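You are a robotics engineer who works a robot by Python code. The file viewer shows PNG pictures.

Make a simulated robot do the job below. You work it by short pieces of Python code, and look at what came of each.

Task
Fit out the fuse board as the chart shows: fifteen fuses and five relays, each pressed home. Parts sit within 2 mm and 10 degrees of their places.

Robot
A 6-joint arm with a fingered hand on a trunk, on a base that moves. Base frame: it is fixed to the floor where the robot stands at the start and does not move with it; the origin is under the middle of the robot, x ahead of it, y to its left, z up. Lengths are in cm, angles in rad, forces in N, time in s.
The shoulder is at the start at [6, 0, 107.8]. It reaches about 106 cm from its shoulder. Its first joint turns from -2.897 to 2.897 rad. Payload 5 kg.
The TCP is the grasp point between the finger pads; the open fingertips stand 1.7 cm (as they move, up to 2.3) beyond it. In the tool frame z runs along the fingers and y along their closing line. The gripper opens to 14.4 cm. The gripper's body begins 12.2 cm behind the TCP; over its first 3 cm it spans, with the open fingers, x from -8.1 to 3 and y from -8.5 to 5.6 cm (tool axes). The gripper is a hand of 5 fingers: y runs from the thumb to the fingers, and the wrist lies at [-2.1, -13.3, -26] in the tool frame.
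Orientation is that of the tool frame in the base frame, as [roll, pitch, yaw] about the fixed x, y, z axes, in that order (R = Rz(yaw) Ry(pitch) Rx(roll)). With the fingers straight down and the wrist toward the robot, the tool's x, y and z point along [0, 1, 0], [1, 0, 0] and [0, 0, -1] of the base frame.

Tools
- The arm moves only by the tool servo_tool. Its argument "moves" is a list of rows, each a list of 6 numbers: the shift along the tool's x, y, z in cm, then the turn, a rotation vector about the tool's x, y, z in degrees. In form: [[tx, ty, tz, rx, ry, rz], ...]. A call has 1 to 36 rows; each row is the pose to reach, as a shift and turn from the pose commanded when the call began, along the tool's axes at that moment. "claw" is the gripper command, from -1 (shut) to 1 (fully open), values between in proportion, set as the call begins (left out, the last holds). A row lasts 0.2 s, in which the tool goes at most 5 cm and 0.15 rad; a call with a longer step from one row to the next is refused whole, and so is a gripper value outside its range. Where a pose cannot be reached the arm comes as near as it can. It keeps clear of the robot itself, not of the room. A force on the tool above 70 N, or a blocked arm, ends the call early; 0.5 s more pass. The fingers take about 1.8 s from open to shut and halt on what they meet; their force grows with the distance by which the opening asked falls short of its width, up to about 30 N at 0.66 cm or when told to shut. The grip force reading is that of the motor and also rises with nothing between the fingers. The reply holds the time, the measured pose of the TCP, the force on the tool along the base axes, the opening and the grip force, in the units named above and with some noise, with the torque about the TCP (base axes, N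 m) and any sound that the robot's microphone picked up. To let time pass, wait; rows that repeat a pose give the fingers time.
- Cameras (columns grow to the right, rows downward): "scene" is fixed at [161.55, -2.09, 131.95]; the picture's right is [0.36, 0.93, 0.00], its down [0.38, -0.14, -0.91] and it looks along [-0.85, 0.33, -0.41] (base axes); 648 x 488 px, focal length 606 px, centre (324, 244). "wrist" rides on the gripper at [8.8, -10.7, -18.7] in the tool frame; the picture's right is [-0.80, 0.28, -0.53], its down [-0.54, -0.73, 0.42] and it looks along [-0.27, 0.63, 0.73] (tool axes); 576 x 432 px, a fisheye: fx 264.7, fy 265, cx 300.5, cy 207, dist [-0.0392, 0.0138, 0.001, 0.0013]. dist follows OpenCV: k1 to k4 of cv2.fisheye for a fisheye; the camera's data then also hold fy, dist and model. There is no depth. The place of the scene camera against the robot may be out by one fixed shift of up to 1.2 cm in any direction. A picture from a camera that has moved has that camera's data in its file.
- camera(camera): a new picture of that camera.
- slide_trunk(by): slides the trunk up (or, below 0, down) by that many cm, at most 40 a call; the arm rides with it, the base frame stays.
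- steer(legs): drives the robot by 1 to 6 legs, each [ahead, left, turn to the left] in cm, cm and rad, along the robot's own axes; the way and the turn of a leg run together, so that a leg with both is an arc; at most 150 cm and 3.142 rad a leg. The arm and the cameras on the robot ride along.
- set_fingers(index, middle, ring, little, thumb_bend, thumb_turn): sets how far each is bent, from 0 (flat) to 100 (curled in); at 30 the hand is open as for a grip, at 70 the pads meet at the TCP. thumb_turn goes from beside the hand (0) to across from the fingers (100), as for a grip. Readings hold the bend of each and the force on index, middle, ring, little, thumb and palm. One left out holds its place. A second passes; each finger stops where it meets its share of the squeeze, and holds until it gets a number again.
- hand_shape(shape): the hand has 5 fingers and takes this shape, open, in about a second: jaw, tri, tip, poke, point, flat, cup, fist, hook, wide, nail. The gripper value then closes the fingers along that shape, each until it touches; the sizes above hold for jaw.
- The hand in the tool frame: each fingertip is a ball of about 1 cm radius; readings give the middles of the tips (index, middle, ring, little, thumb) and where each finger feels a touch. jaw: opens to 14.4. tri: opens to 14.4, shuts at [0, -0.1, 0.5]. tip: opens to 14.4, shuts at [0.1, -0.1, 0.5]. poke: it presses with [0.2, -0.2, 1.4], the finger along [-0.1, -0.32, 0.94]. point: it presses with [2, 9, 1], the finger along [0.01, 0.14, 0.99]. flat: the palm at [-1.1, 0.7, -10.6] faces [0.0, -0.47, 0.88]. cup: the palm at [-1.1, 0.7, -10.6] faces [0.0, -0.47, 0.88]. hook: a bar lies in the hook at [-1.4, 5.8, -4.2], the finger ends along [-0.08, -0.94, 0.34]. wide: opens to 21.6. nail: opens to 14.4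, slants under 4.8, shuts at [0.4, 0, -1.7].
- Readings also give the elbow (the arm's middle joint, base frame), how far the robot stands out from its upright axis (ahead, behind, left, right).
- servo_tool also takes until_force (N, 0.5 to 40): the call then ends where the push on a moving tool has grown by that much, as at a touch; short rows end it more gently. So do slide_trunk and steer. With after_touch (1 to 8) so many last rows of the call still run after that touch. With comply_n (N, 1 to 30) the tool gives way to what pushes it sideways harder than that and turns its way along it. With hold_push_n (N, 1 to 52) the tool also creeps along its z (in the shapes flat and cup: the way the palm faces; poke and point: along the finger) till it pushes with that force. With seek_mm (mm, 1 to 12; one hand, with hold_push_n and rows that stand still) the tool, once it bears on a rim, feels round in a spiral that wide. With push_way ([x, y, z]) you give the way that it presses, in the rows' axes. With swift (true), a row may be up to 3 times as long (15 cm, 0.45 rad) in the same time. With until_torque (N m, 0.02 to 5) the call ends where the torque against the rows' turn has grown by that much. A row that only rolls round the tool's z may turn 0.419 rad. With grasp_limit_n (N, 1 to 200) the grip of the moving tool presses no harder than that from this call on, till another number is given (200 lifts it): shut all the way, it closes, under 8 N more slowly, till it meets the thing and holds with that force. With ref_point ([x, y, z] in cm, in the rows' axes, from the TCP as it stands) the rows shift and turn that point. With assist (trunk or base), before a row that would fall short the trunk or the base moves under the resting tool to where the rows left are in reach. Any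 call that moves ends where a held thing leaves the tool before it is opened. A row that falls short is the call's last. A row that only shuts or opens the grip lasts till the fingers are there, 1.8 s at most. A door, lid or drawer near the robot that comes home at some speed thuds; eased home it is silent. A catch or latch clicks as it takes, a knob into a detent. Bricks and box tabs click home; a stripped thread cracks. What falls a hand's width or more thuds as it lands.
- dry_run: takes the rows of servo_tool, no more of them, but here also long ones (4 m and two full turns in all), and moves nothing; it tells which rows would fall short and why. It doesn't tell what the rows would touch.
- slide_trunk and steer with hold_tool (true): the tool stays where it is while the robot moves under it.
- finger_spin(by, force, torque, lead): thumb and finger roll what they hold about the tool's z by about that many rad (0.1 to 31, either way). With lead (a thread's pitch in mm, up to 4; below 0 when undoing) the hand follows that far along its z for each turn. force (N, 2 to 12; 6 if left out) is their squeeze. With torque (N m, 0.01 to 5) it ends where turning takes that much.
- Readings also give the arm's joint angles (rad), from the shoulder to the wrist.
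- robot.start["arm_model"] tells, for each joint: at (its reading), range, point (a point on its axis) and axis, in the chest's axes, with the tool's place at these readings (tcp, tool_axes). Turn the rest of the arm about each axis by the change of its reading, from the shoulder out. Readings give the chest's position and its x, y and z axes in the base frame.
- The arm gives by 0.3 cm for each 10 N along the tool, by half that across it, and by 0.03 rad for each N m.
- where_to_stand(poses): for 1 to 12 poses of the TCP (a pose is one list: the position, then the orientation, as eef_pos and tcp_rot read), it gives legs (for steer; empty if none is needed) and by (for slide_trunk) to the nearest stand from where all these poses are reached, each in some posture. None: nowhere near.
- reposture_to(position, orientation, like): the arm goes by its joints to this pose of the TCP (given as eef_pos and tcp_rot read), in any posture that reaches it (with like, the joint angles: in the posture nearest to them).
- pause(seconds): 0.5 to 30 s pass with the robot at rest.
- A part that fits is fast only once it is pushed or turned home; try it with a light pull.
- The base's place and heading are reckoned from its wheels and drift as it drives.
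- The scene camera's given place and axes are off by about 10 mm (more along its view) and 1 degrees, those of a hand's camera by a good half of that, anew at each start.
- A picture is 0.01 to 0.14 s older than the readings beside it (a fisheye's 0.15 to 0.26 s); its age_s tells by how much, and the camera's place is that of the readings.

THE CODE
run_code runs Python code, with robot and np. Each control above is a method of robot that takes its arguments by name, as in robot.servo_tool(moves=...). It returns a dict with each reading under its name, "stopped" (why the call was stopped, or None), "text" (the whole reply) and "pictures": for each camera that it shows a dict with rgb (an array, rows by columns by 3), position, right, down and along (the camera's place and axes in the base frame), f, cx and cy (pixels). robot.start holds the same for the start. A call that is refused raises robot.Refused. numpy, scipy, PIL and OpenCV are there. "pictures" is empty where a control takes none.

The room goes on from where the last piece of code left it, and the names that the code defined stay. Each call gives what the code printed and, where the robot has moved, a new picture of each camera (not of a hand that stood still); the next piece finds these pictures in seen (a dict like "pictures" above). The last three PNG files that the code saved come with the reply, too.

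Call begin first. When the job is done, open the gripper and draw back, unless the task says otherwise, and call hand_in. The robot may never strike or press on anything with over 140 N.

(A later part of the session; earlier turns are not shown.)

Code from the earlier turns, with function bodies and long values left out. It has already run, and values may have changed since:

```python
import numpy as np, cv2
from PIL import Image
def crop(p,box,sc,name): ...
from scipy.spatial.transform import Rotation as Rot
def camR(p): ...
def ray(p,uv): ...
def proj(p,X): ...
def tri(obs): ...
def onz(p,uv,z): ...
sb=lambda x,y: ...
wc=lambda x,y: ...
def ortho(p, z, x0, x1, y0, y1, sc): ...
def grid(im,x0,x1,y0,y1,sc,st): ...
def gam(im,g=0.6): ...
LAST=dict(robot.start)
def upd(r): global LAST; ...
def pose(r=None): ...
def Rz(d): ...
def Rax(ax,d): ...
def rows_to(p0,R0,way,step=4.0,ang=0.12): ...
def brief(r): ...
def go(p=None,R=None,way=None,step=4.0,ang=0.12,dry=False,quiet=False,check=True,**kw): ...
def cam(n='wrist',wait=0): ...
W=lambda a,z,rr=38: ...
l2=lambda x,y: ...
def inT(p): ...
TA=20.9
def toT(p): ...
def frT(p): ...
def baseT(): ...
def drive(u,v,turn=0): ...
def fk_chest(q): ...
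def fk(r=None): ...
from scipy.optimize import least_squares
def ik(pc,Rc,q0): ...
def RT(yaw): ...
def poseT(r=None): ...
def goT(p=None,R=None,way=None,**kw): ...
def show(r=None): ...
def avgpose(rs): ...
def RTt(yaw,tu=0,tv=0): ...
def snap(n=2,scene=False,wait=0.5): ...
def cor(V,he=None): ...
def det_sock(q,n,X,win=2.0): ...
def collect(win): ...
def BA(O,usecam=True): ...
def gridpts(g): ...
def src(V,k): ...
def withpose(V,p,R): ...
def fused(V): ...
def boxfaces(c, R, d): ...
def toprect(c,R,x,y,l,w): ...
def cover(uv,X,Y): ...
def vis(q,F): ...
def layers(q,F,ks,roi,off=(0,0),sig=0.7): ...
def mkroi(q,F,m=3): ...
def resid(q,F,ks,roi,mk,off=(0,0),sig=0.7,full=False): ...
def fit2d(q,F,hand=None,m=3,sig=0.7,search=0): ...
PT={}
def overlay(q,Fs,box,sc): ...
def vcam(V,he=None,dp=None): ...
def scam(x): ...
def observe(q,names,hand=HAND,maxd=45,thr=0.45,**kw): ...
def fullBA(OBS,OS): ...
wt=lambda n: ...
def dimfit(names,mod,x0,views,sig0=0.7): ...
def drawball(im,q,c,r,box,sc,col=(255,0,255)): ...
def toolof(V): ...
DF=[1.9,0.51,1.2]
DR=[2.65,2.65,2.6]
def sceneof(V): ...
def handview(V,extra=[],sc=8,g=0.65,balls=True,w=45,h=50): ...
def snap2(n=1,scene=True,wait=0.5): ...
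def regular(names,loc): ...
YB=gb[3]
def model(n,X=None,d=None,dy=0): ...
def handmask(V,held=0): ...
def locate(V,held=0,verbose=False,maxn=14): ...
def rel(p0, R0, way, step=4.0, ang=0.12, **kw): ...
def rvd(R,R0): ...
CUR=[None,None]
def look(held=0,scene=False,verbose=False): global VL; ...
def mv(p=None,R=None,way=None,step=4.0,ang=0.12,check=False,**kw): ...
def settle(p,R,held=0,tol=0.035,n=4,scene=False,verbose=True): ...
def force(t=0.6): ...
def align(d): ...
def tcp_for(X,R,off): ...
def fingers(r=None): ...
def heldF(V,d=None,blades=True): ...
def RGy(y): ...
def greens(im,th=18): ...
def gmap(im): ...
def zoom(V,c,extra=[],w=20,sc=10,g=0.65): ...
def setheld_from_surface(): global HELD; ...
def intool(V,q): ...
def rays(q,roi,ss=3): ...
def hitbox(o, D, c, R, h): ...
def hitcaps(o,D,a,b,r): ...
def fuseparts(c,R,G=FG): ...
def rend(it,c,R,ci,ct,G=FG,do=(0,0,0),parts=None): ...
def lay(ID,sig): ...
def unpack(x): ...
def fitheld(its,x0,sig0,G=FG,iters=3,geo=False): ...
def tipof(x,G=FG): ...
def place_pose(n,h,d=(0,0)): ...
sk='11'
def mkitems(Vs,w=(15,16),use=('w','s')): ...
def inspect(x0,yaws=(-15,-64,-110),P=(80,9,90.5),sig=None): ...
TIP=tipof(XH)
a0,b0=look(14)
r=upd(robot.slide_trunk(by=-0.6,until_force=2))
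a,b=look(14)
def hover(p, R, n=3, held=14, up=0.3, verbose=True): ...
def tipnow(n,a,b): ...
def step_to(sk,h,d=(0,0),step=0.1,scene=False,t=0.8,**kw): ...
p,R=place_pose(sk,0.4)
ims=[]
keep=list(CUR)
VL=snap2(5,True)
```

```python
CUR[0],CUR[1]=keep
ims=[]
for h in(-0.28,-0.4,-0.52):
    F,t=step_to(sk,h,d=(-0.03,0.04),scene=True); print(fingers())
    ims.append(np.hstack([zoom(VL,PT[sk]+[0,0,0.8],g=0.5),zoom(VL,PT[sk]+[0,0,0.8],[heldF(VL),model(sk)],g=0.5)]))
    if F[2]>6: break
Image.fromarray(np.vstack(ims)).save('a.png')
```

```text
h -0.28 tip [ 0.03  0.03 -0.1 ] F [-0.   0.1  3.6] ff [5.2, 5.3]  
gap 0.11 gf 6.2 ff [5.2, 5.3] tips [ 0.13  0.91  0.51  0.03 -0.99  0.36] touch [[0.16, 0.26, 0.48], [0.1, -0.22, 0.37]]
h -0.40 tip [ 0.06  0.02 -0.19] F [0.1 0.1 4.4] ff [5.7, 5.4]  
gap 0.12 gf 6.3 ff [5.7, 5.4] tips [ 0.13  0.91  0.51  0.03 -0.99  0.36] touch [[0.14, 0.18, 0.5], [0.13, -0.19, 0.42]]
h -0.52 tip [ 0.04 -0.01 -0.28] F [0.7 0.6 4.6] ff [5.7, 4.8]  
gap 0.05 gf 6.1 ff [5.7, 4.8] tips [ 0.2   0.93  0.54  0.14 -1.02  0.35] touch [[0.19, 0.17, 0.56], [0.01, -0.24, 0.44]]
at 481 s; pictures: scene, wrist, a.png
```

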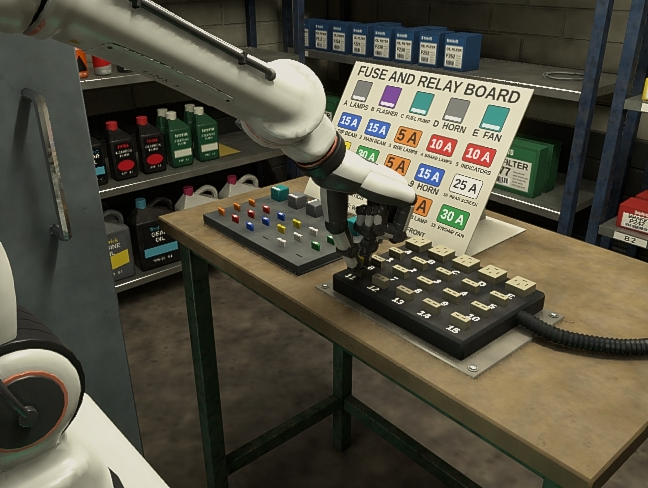

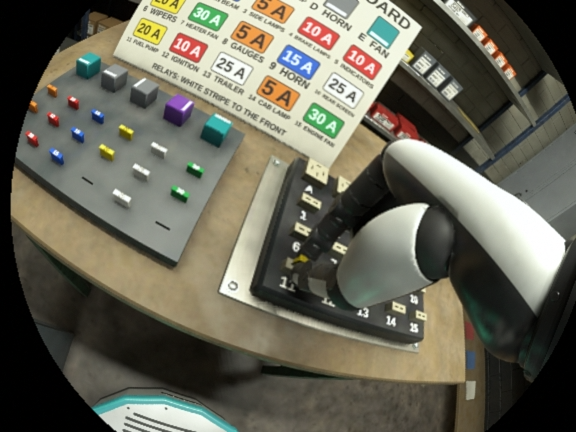

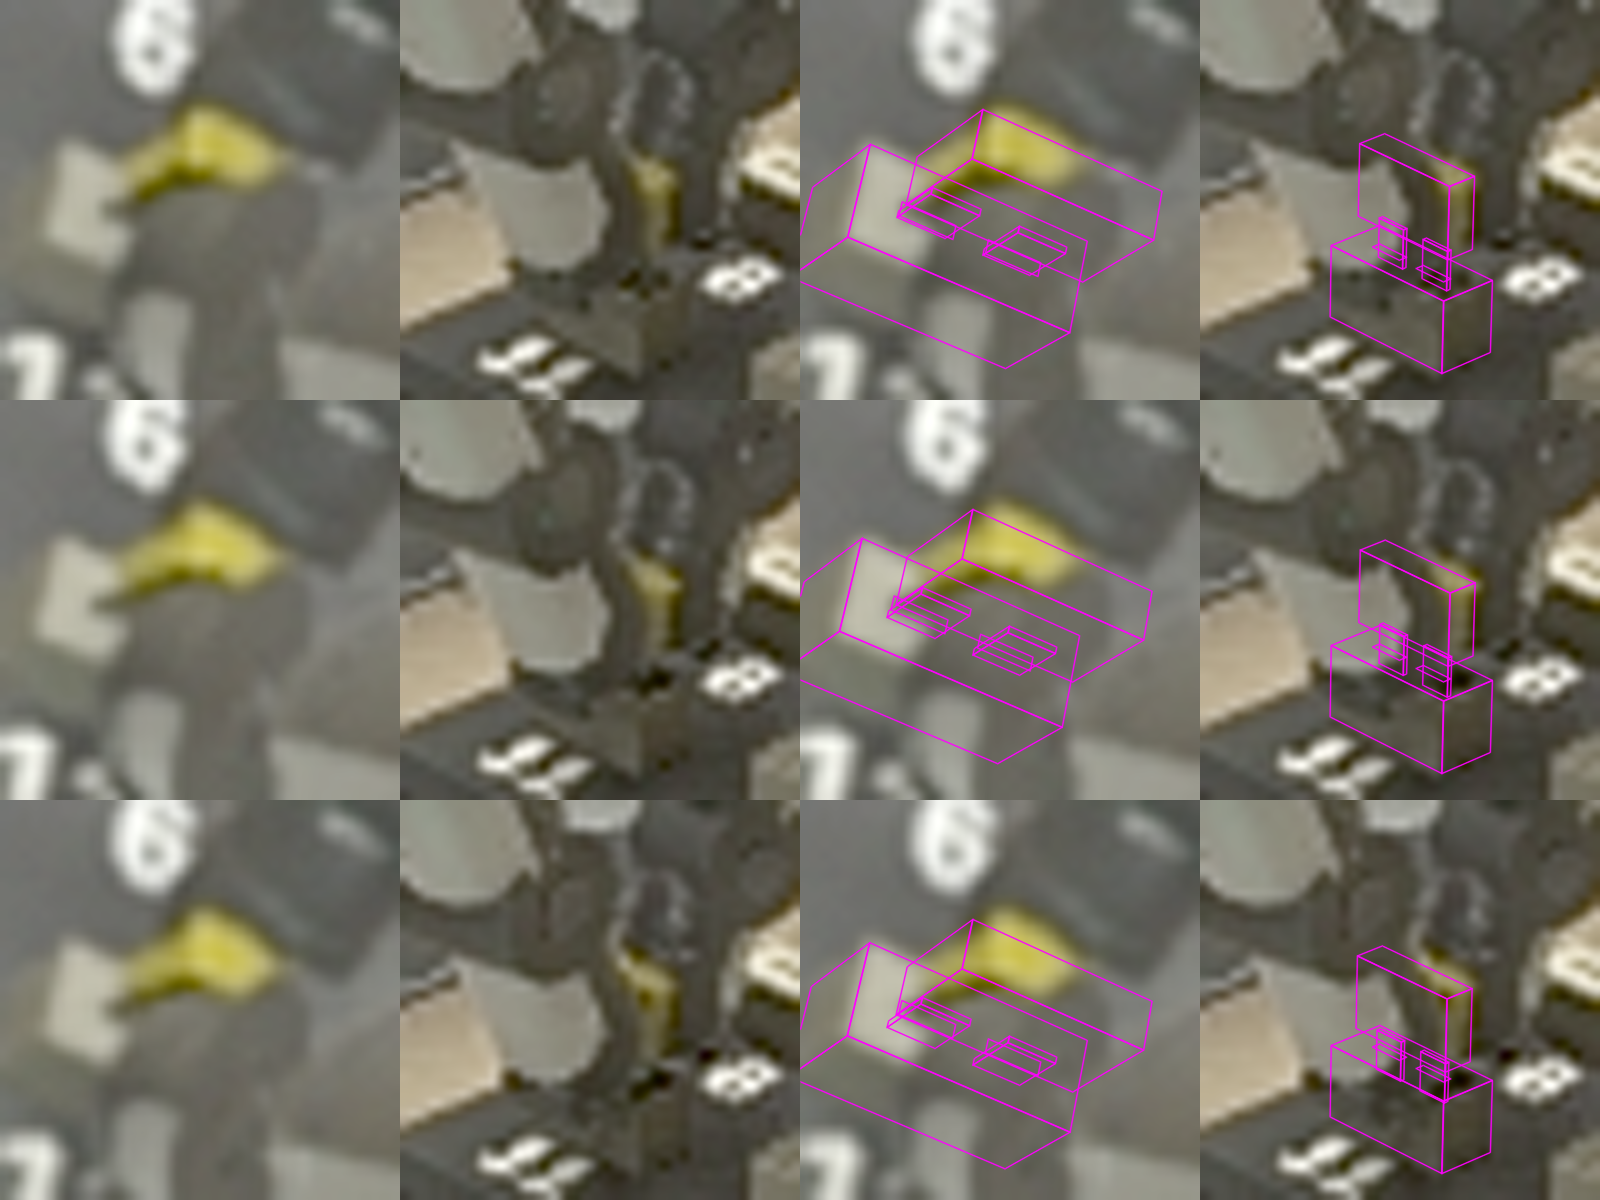

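```python
F,t=step_to(sk,-0.3,d=(-0.03,0.04))
keep=list(CUR)
r=mv(claw=-0.86); print(force(1),fingers())
VL=snap2(3,True); locate(VL,14); Va=VL
Fw=boxfaces(PT[sk]+[0,0,1.75],Rz(YB),DF)
Image.fromarray(np.vstack([zoom(VL,PT[sk]+[0,0,0.9],w=16,sc=20,g=0.55),zoom(VL,PT[sk]+[0,0,0.9],[Fw,model(sk)],w=16,sc=20,g=0.55)])).save('a.png')
```

```text
h -0.30 tip [ 0.03  0.02 -0.25] F [ 1.4 -0.1  1.9] ff [4.6, 4.7]  
[-0.12   0.078  0.11 ] gap 1.02 gf 0.2 ff [0.0, 0.0] tips [ 0.19  1.46  0.56 -0.01 -1.68  0.38] touch None
at 487 s; pictures: scene, wrist, a.png
```

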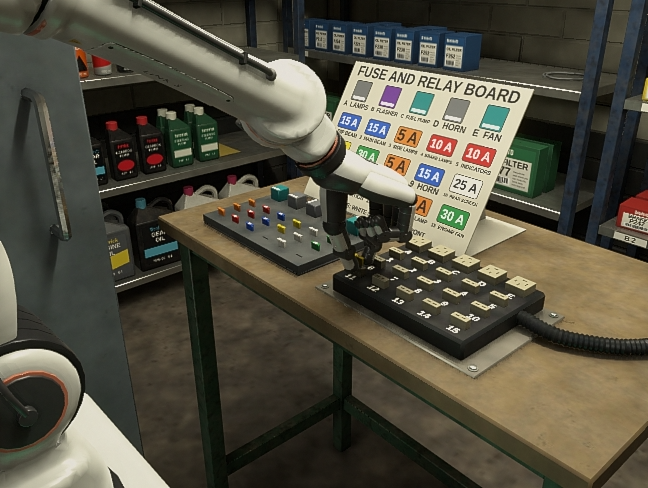

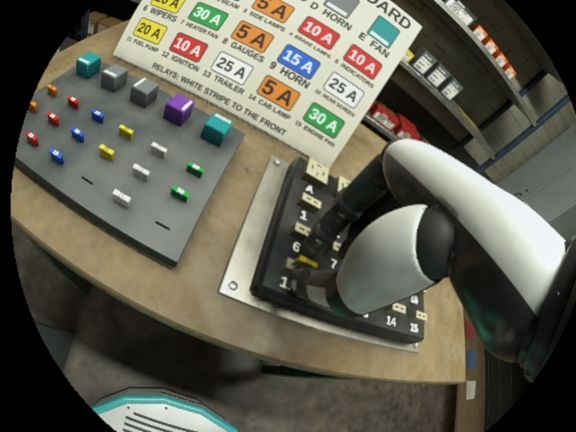

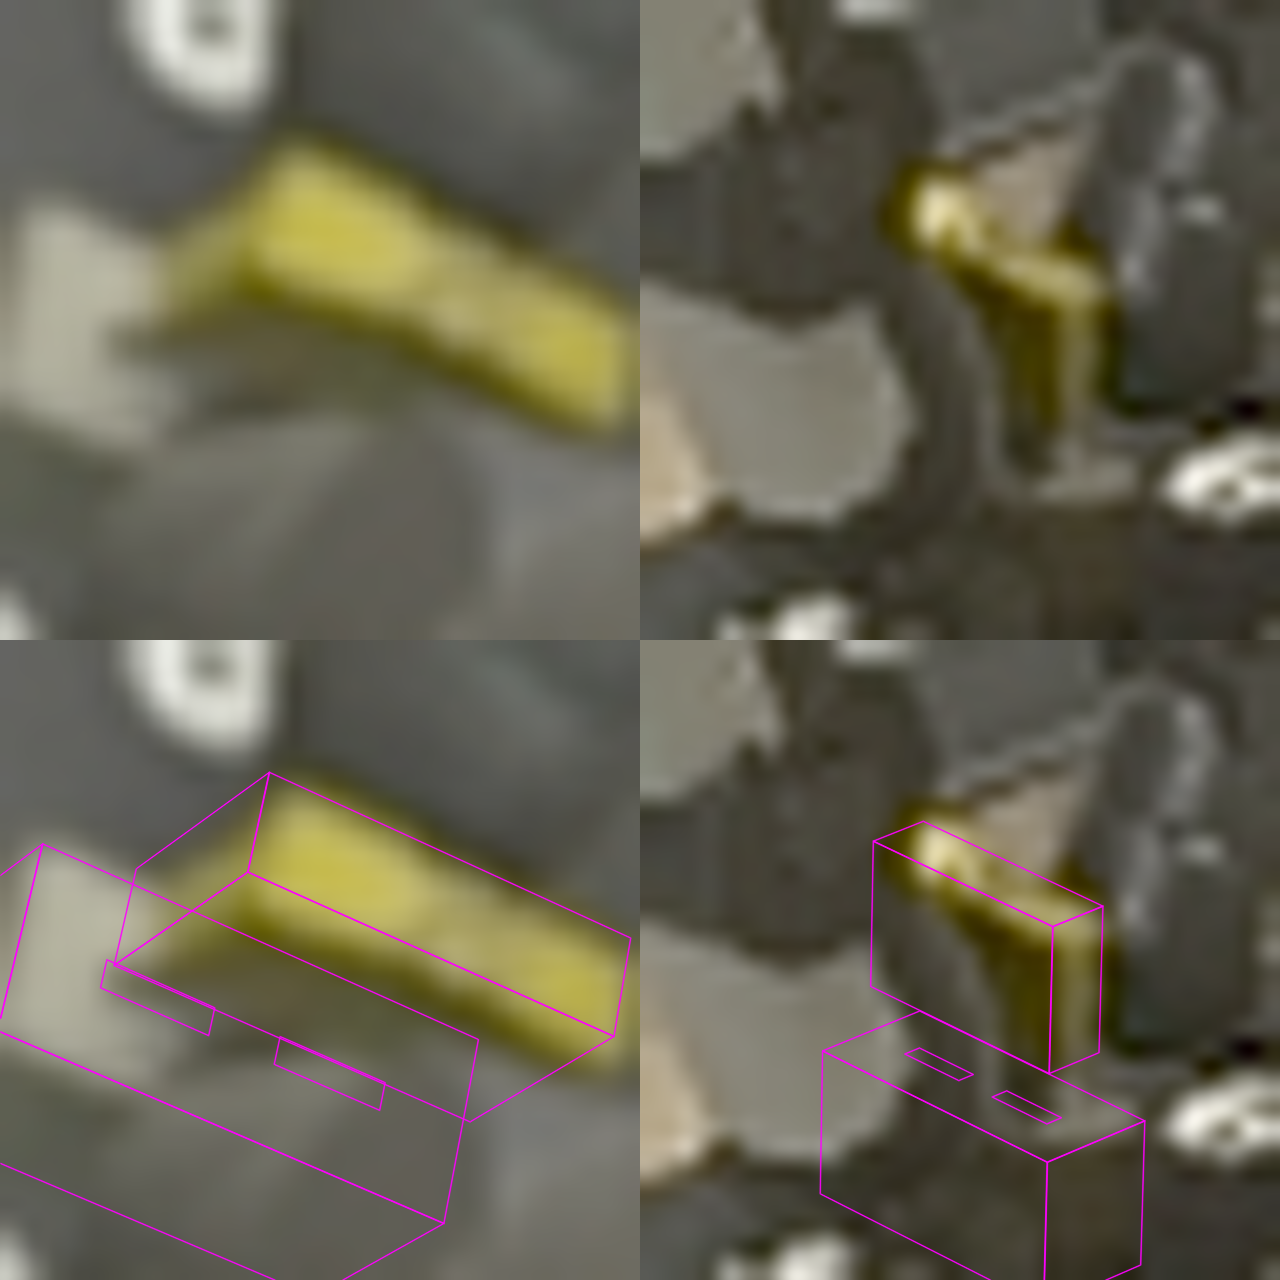

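```python
CUR[0],CUR[1]=toolof(VL)
r=mv(claw=-0.8); r=mv(CUR[0]+[0,0,3],step=0.5)
def partmodel(kind,c,R):
    if kind[0]=='R': return boxfaces(c,R,DR)+[toprect(c,R,0,-0.92,2.2,0.4)]
    return boxfaces(c,R,DF)+[toprect(c,R,0,0,0.3 if kind[:2]=='or' else 0.65,0.4)]
def fitpart(cams,kind,c0,R0,sock=None,m=2,rot=True,sr=0.15):
    # pose of a standing part; its socket is drawn behind it
    def FF(x): return partmodel(kind,c0+x[:3],Rot.from_rotvec(x[3:]/2).as_matrix()@R0)
    items=[]
    for q,sig in cams:
        F=FF(np.zeros(6)); roi,mk=mkroi(q,F,m)
        if roi is None: continue
        B=[]
        if sock: Fs=model(sock)[:5]; B=layers(q,Fs,vis(q,Fs),roi,(0,0),sig)
        items.append((q,sig,vis(q,F),roi,mk,B))
    def f(x):
        x=x-10; out=[]
        for q,sig,ks,roi,mk,B in items:
            Ls=layers(q,FF(x),ks,roi,(0,0),sig); occ=np.clip(sum(l for l,k in zip(Ls,ks) if k<5),0,1)
            A=np.stack([np.ones(mk.sum())]+[l[mk] for l in Ls]+[(b*(1-occ))[mk] for b in B],1); I=q['rgb'][roi[1]:roi[3],roi[0]:roi[2]][mk].astype(float)
            c=np.linalg.solve(A.T@A+1e-2*np.eye(A.shape[1]),A.T@I); out.append(((A@c-I)/30).ravel())
        return np.concatenate(out+[x[3:]/(sr if rot else 0.002)])
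    s=least_squares(f,np.zeros(6)+10,diff_step=0.001,max_nfev=15,loss='soft_l1'); x=s.x-10
    return c0+x[:3],Rot.from_rotvec(x[3:]/2).as_matrix()@R0
def measure(sk,kind,h0,Vs,pic='m.png',scene=True):
    cams=[(vcam(V),0.85) for V in Vs]+([(sceneof(Vs[0]),0.6)] if scene else [])
    c,R=PT[sk]+[0,0,h0],Rz(YB)
    for i in range(2): c,R=fitpart(cams,kind,c,R,sk)
    print(sk,'top',(Rz(-YB)@(c-PT[sk])).round(3),'rot',rvd(R,Rz(YB)).round(1))
    w=30 if kind[0]=='R' else 18
    if pic: Image.fromarray(np.vstack([np.hstack([zoom(V,c-[0,0,0.7],e,w=w,sc=360//(2*w)) for V in Vs[:2]]) for e in([],[partmodel(kind,c,R),model(sk)])])).save(pic)
    return c,R
Vs=[]
for P,y in(([55,8,96],20),([57,14,95],-10)):
    mv(way=[(CUR[0]*[1,1,0]+[0,0,96],CUR[1]),(np.array(P,float),RGy(y))],check=True); V=snap2(2,True); CUR[0],CUR[1]=locate(V); Vs.append(V)
c11,R11=measure('11','ye',1.73,Vs)
```

```text
11 top [ 0.142 -0.089  1.733] rot [-15.7  -1.4  -2.4]
at 494 s; pictures: scene, wrist, m.png
```

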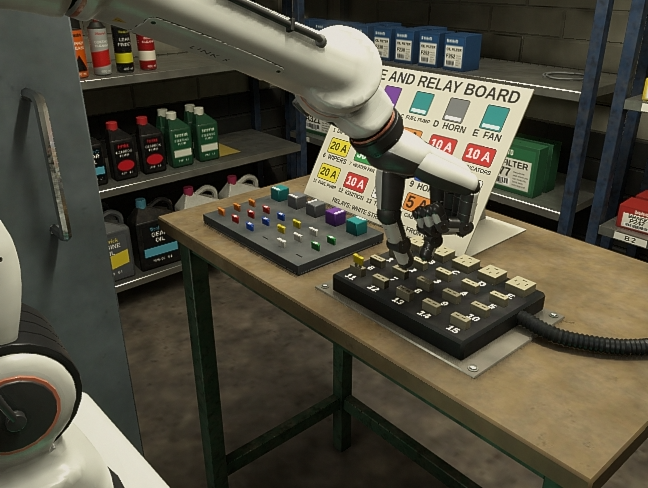

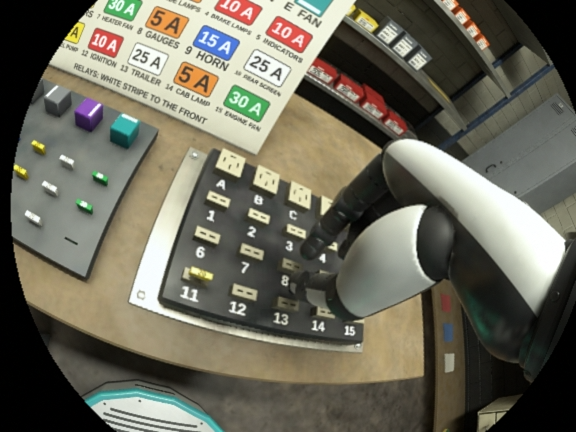

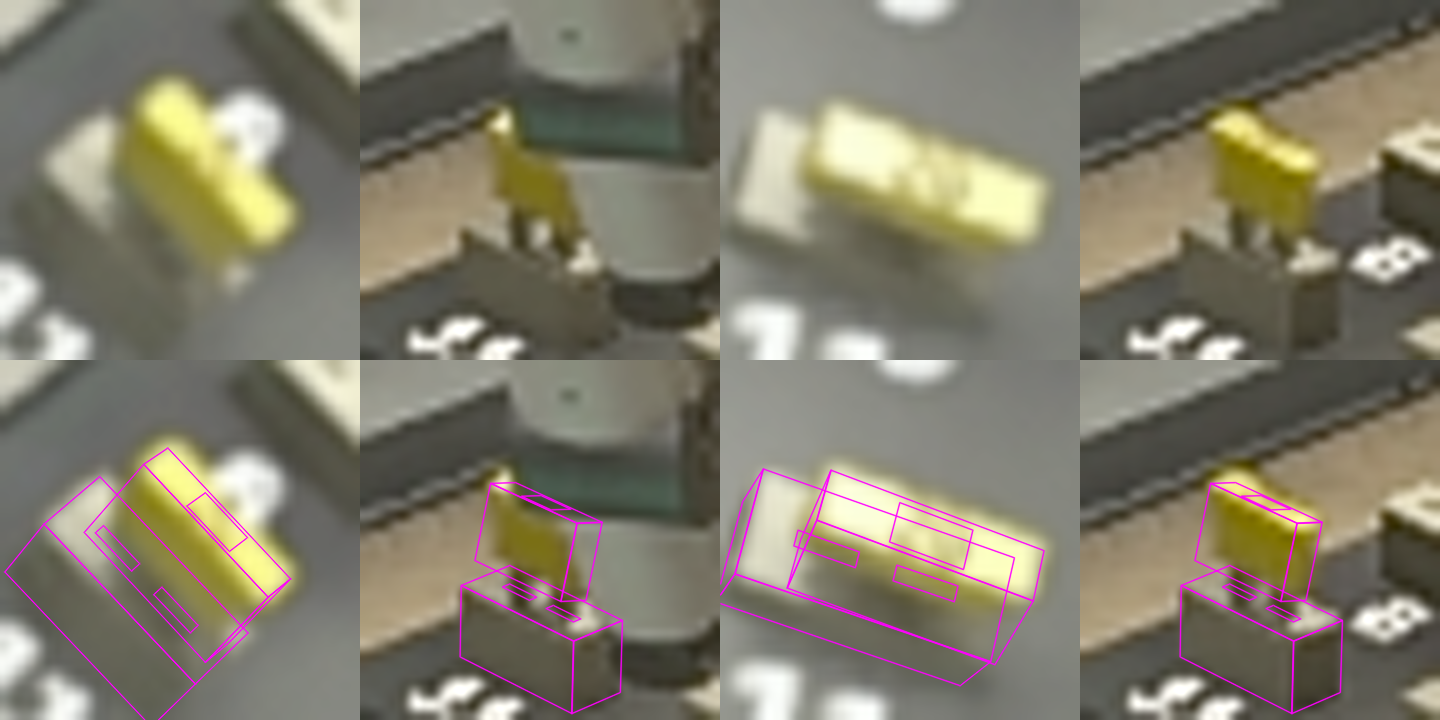

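```python
c11,R11=measure('11','ye',1.85,Vs[::-1])
c11,R11=measure('11','ye',1.85,Vs[::-1],pic=None,scene=False)
V=snap2(5,True); locate(V)
Image.fromarray(zoom(V,PT['11']+[0,0,0.6],w=14,sc=26,g=0.6)).save('a.png')
```

```text
11 top [ 0.153 -0.085  1.727] rot [-15.7   1.7  -0.8]
11 top [ 0.147 -0.096  1.748] rot [-16.5   3.4   0.8]
at 497 s; pictures: scene, wrist, m.png, a.png
```

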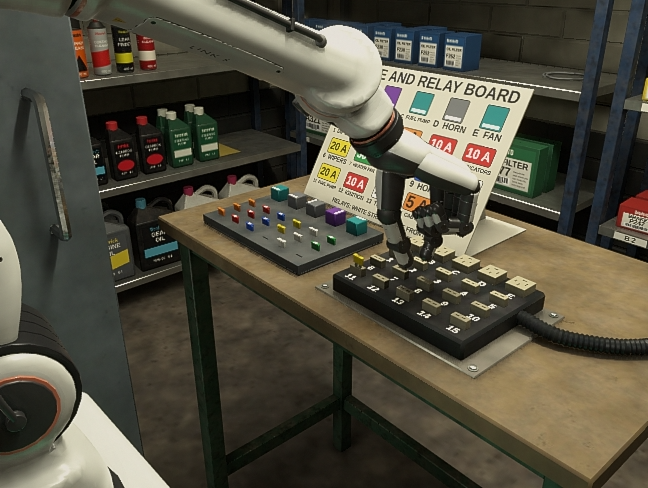

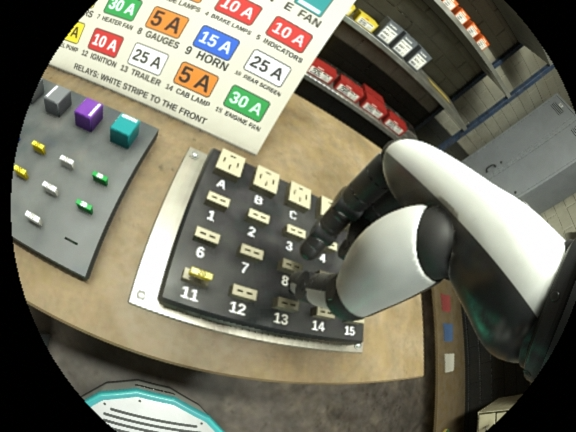

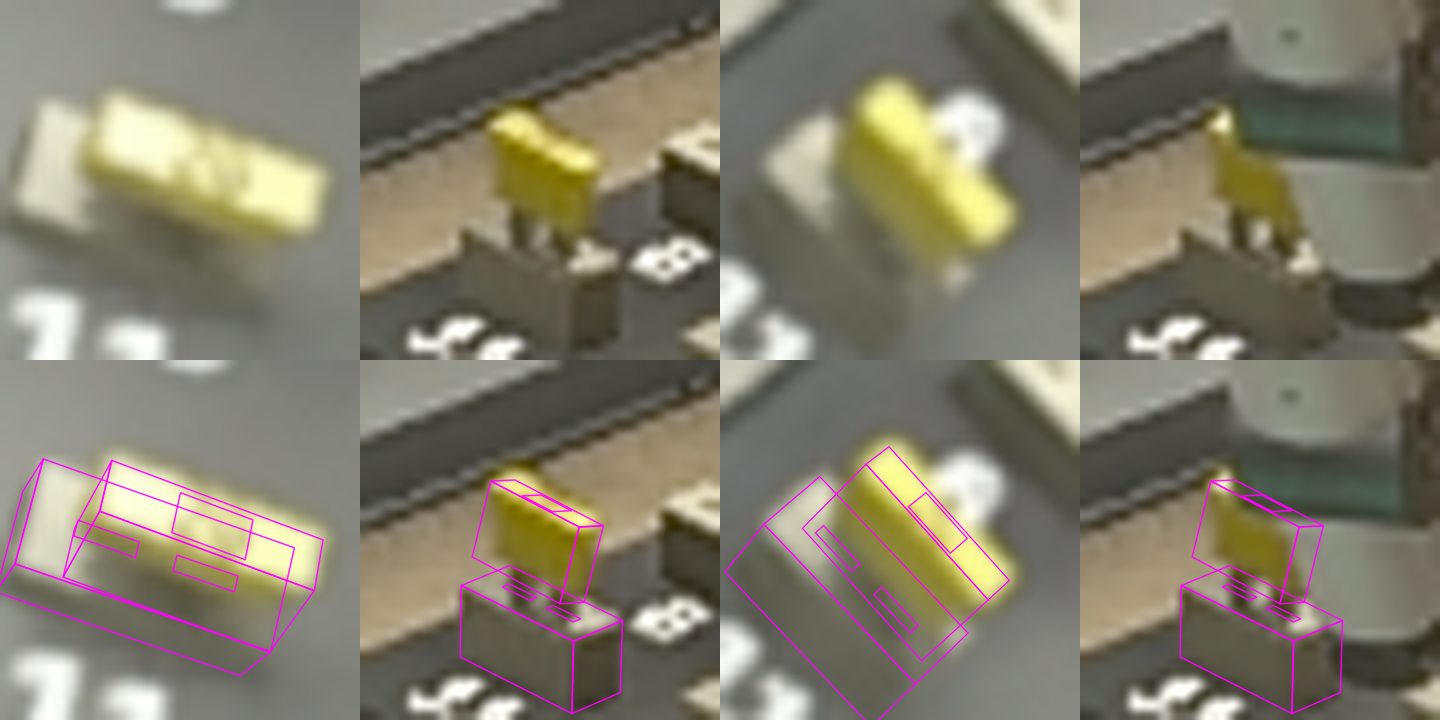

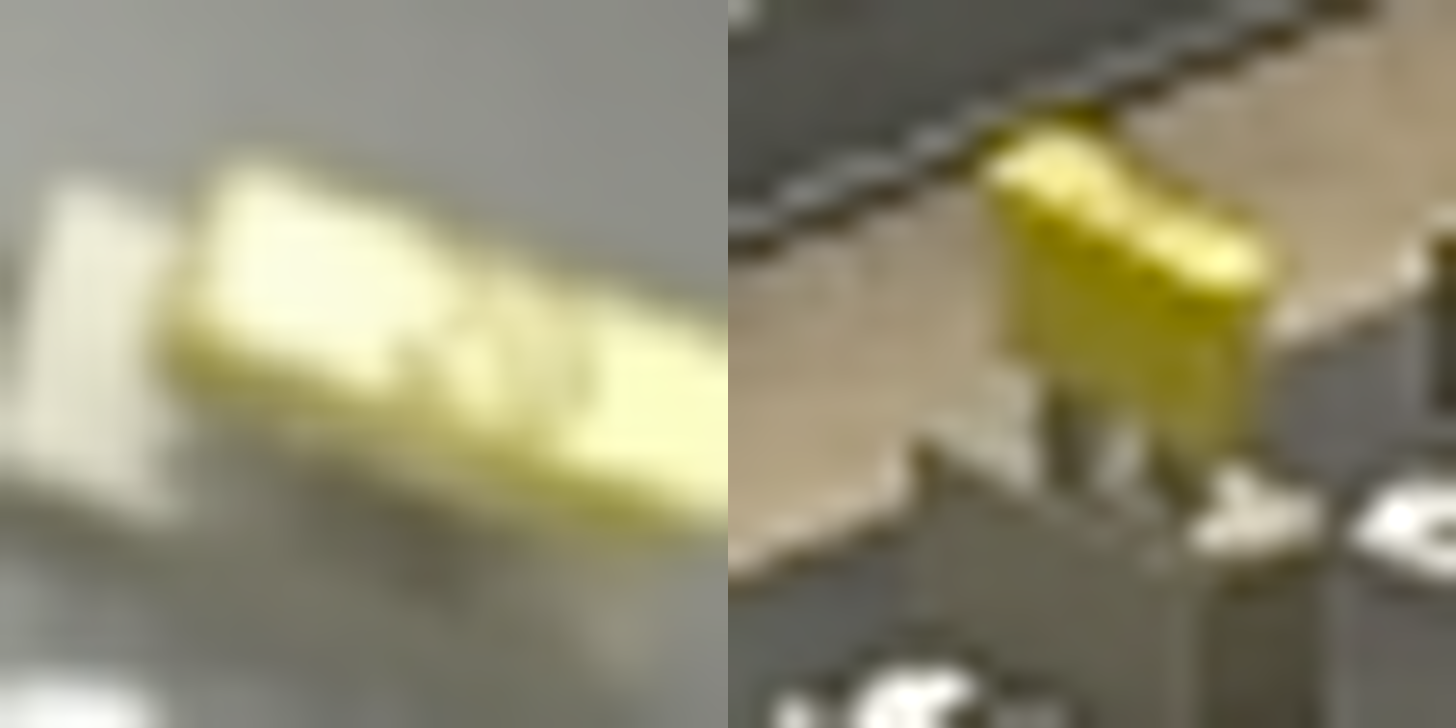

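```python
c11,R11=fitpart([(vcam(V),0.85) for V in Vs]+[(sceneof(Vs[1]),0.6)],'ye',PT['11']+[0,0,1.8],Rz(YB),'11',rot=False); print(Rz(-YB)@(c11-PT['11']))
r=mv(claw=-1,grasp_limit_n=20); print(force(1),fingers())
RP=RT(YB)@align([0.15,1.7,0.1])
CLEFT=np.array([0.15,-0.05,1.25])
def press_pose(top,dz): return top+[0,0,dz]-RP@CLEFT,RP
top=c11.copy(); top[:2]=(top[:2]+PT['11'][:2])/2
p,R=press_pose(top,2.5); mv(way=[(CUR[0]*[1,1,0]+[0,0,97],CUR[1]),(p,R)],check=True)
p,R=press_pose(top,0.6); hover(p,R,2)
ims=[]
for dz in(0.25,0.1,-0.05,-0.2,-0.35,-0.5,-0.65):
    p,R=press_pose(top,dz); r=mv(p,R,step=0.15); F=force(0.6); keep=list(CUR); a,b=look(14,True); CUR[0],CUR[1]=keep
    print(dz,(a-p).round(2),F.round(1),fingers(),[l for l in r['text'].split('\n') if 'sound' in l or 'heard' in l or 'click' in l])
    ims.append(zoom(VL,PT['11']+[0,0,0.9],g=0.5))
    if F[2]>9: break
if len(ims)%2: ims.append(ims[-1]*0)
Image.fromarray(np.vstack([np.hstack(ims[i:i+2]) for i in range(0,len(ims),2)])).save('a.png')
```

```text
[ 0.138 -0.096  1.748]
[ 0.037 -0.239  0.12 ] gap 0.00 gf 20.0 ff [0.0, 0.0] tips [ 0.17  0.69  0.52 -0.04 -0.9   0.42] touch None
hover bias [-0.001  0.059 -0.014] [0.009 0.004 0.011] [0.14 0.22 0.1 ] 14 0.1
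0.25 [ 0.03  0.03 -0.01] [-0.1 -0.2  0.1] gap 0.00 gf 20.0 ff [0.0, 0.1] tips [ 0.17  0.69  0.52 -0.04 -0.9   0.42] touch None []
0.1 [0.01 0.05 0.  ] [-0.2  0.1  0.2] gap 0.00 gf 20.5 ff [0.0, 0.1] tips [ 0.17  0.69  0.52 -0.04 -0.9   0.42] touch None []
-0.05 [ 0.03 -0.    0.09] [-0.4 -0.4  2.3] gap 0.00 gf 5.1 ff [0.1, 0.0] tips [ 0.31  0.68  0.64  0.04 -0.7   0.44] touch None []
-0.2 [-0.   -0.02  0.19] [-0.7 -1.2  4.8] gap 0.00 gf 4.8 ff [0.0, 0.0] tips [ 0.31  0.68  0.64  0.04 -0.7   0.44] touch None []
-0.35 [-0.01 -0.06  0.29] [-0.8 -1.2  6.9] gap 0.00 gf 5.0 ff [0.1, 11.2] tips [ 0.31  0.68  0.64  0.04 -0.7   0.44] touch [None, [0.0, -0.2, 0.91]] []
-0.5 [-0.04  0.01  0.41] [-1.  -1.4  9.1] gap 0.00 gf 5.0 ff [0.0, 13.2] tips [ 0.31  0.68  0.64  0.04 -0.7   0.44] touch [None, [-0.02, -0.15, 0.9]] []
at 515 s; pictures: scene, wrist, a.png
```

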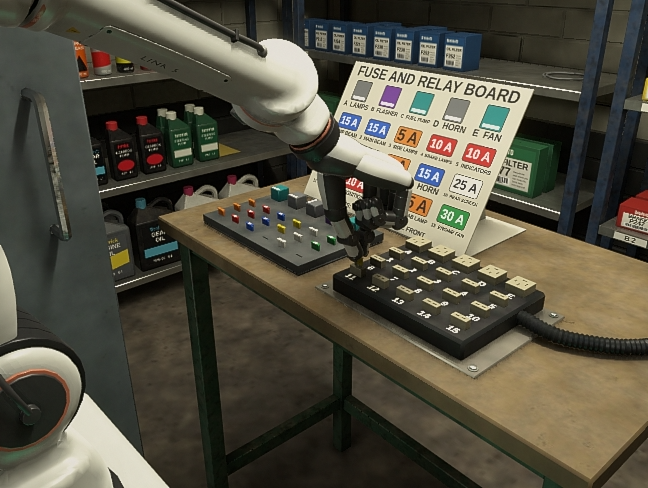

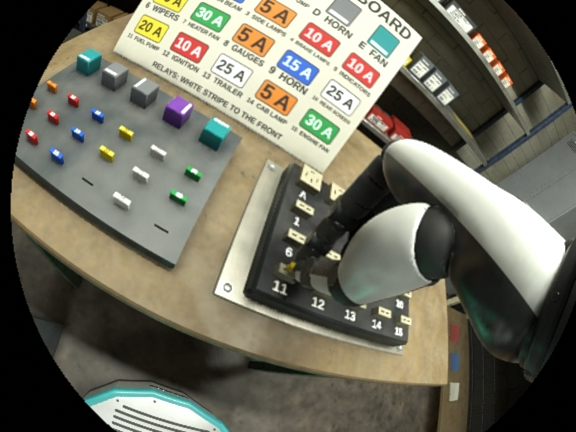

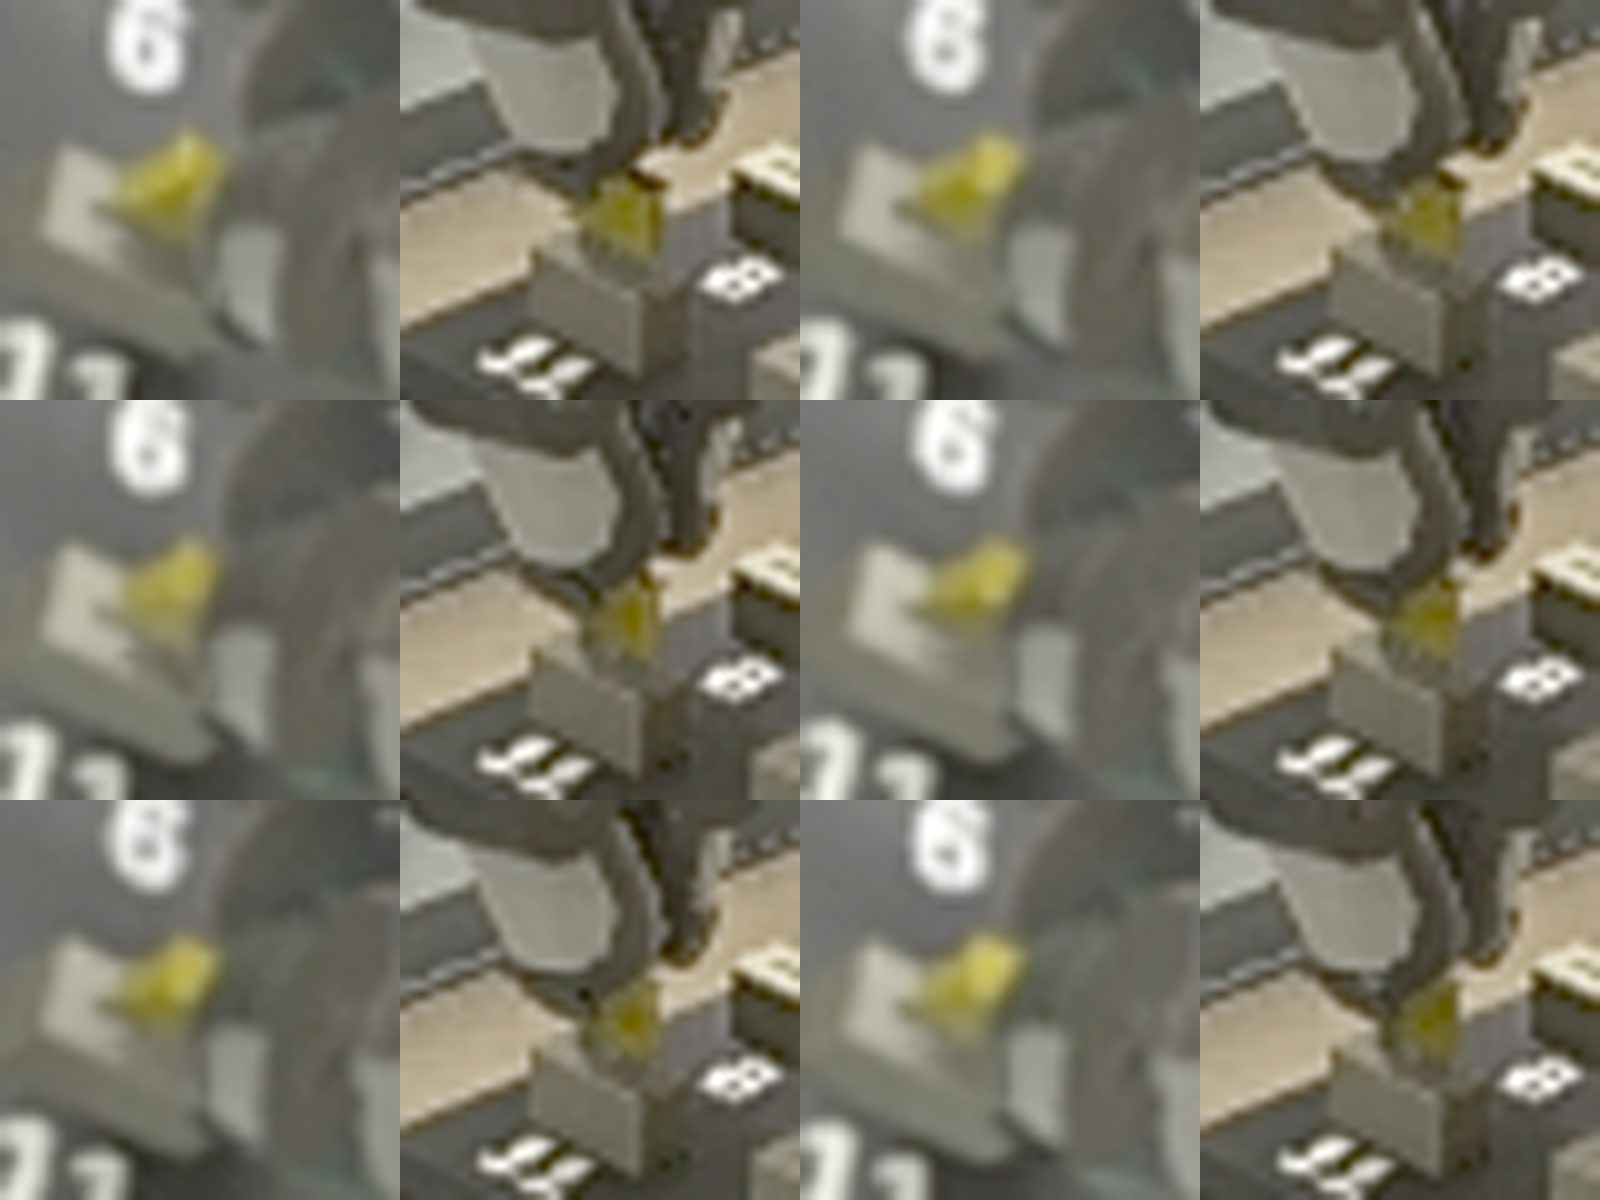

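```python
ims=[]
for dz in(-0.65,-0.8,-0.95,-1.1,-1.25,-1.4):
    p,R=press_pose(top+[-0.05,-0.03,0],dz); r=mv(p,R,step=0.15); F=force(0.6); keep=list(CUR); a,b=look(14,True); CUR[0],CUR[1]=keep
    print(dz,(a-p+[0,0,dz]).round(2),F.round(1),fingers(),[l for l in r['text'].split('\n') if 'sound' in l or 'heard' in l or 'click' in l], set(r)-set(robot.start))
    ims.append(zoom(VL,PT['11']+[0,0,0.9],g=0.5))
    if F[2]>22 or F[2]<5: break
if len(ims)%2: ims.append(ims[-1]*0)
Image.fromarray(np.vstack([np.hstack(ims[i:i+2]) for i in range(0,len(ims),2)])).save('a.png')
```

```text
-0.65 [-0.   -0.01 -0.21] [ 0.6 -1.   9.3] gap 0.00 gf 5.2 ff [0.1, 12.7] tips [ 0.31  0.68  0.64 -0.15 -0.67  0.43] touch [None, [-0.03, -0.22, 0.88]] [] {"joints allow a turn about the tool's z of", 'touch'}
-0.8 [ 0.02 -0.02 -0.41] [ 0.3 -0.5  8.2] gap 0.00 gf 5.0 ff [0.0, 11.4] tips [ 0.31  0.68  0.64 -0.15 -0.67  0.43] touch [None, [-0.03, -0.24, 0.97]] [] {"joints allow a turn about the tool's z of", 'touch'}
-0.95 [ 0.01 -0.02 -0.52] [-0.3 -0.4  8.1] gap 0.00 gf 5.4 ff [0.1, 11.3] tips [ 0.31  0.68  0.64 -0.15 -0.67  0.43] touch [None, [0.02, -0.22, 0.94]] ['heard: snap'] {"joints allow a turn about the tool's z of", 'touch', 'heard'}
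-1.1 [-0.05  0.04 -0.59] [ 0.4 -1.3 10.7] gap 0.00 gf 4.8 ff [0.1, 13.8] tips [ 0.31  0.68  0.64 -0.15 -0.67  0.43] touch [None, [0.05, -0.18, 1.07]] [] {"joints allow a turn about the tool's z of", 'touch'}
-1.25 [-0.02  0.02 -0.69] [-0.8 -2.  20.2] gap 0.00 gf 4.7 ff [7.7, 16.3] tips [ 0.31  0.68  0.64 -0.04 -0.64  0.38] touch [[0.14, 0.16, 1.06], [-0.1, -0.36, 1.11]] [] {"joints allow a turn about the tool's z of", 'touch'}
-1.4 [-0.02  0.04 -0.7 ] [-1.2 -2.3 23.9] gap 0.00 gf 5.0 ff [12.4, 22.9] tips [ 0.31  0.68  0.64 -0.05 -0.48  0.4 ] touch [[0.17, 0.25, 0.91], [-0.02, -0.24, 1.03]] [] {"joints allow a turn about the tool's z of", 'touch'}
at 526 s; pictures: scene, wrist, a.png
```

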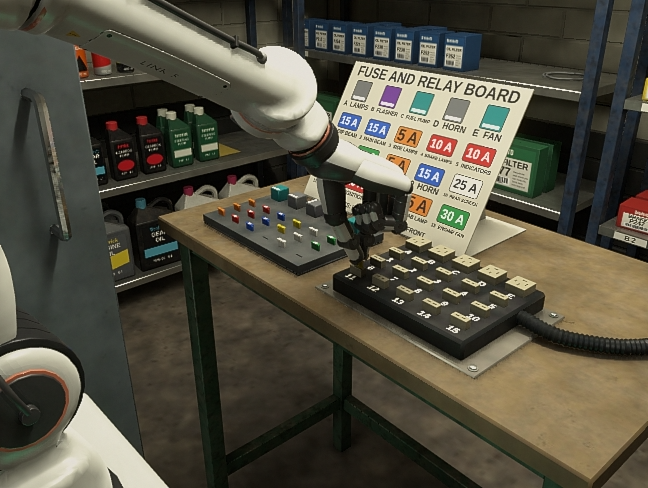

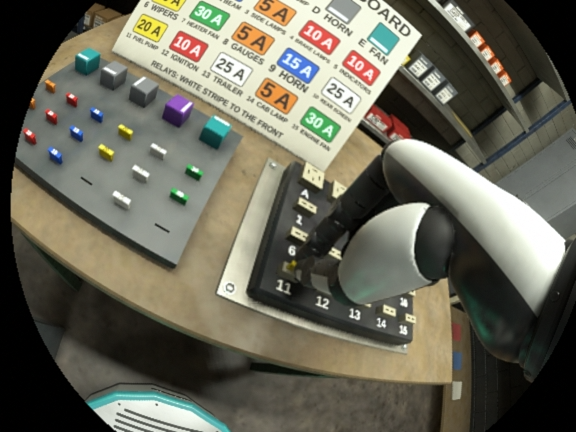

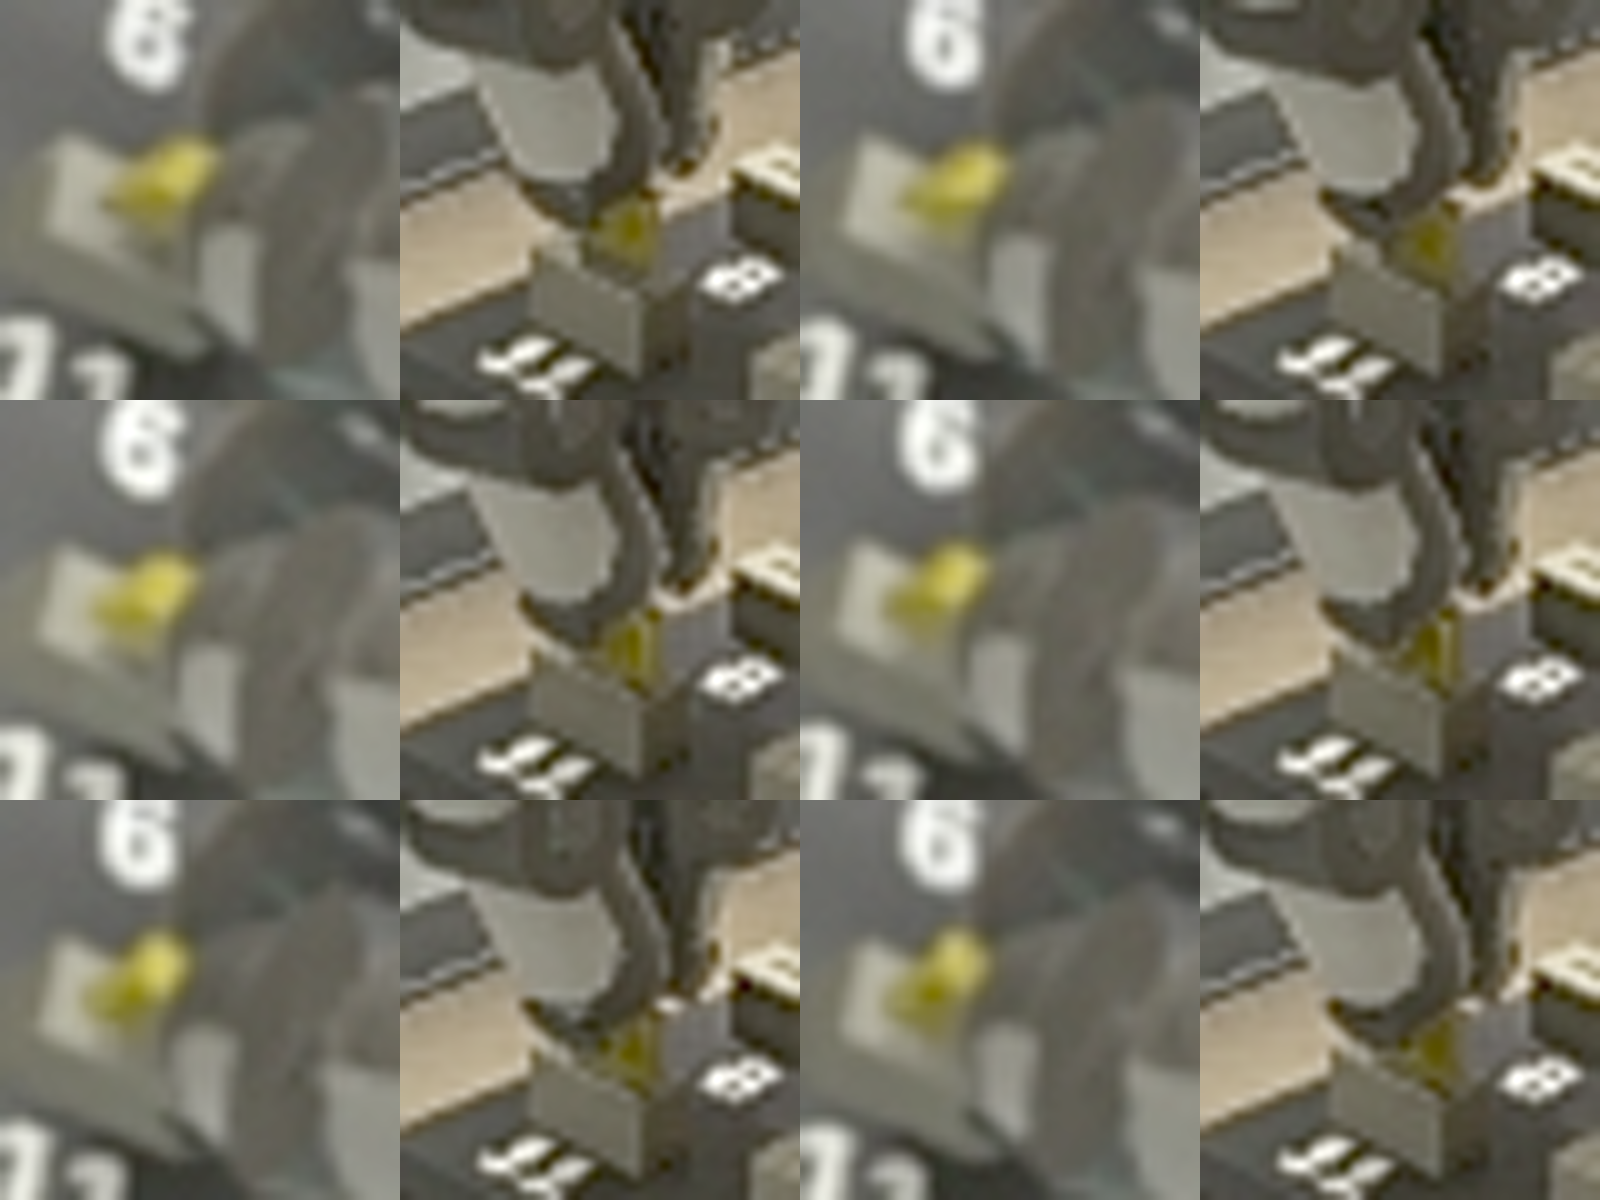

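```python
r=mv(CUR[0]+[0,0,3.5],step=0.5); print(force(),fingers()); r=mv(claw=-0.84,grasp_limit_n=2)
Vs=[]
for P,y in(([57,14,95],-10),([55,8,96],20)):
    mv(way=[(CUR[0]*[1,1,0]+[0,0,96],CUR[1]),(np.array(P,float),RGy(y))],check=True); V=snap2(2,True); CUR[0],CUR[1]=locate(V); Vs.append(V)
def measure(sk,kind,h0,Vs,pic='m.png',scene=True,rot=False):
    cams=[(vcam(V),0.85) for V in Vs]+([(sceneof(Vs[0]),0.6)] if scene else [])
    c,R=PT[sk]+[0,0,h0],Rz(YB)
    for i in range(2): c,R=fitpart(cams,kind,c,R,sk,rot=rot)
    print(sk,'top',(Rz(-YB)@(c-PT[sk])).round(3),'rot',rvd(R,Rz(YB)).round(1))
    w=30 if kind[0]=='R' else 18
    if pic: Image.fromarray(np.vstack([np.hstack([zoom(V,c-[0,0,0.7],e,w=w,sc=360//(2*w)) for V in Vs[:2]]) for e in([],[partmodel(kind,c,R),model(sk)])])).save(pic)
    return c,R
c11,R11=measure('11','ye',1.22,Vs)
DONE={'11':'ye'}
```

```text
[-0.004 -0.009  0.22 ] gap 0.00 gf 19.9 ff [0.0, 0.0] tips [ 0.33  0.48  0.6  -0.04 -0.88  0.52] touch None
11 top [ 0.03  -0.011  1.221] rot [-0. -0. -0.]
at 535 s; pictures: scene, wrist, m.png
```

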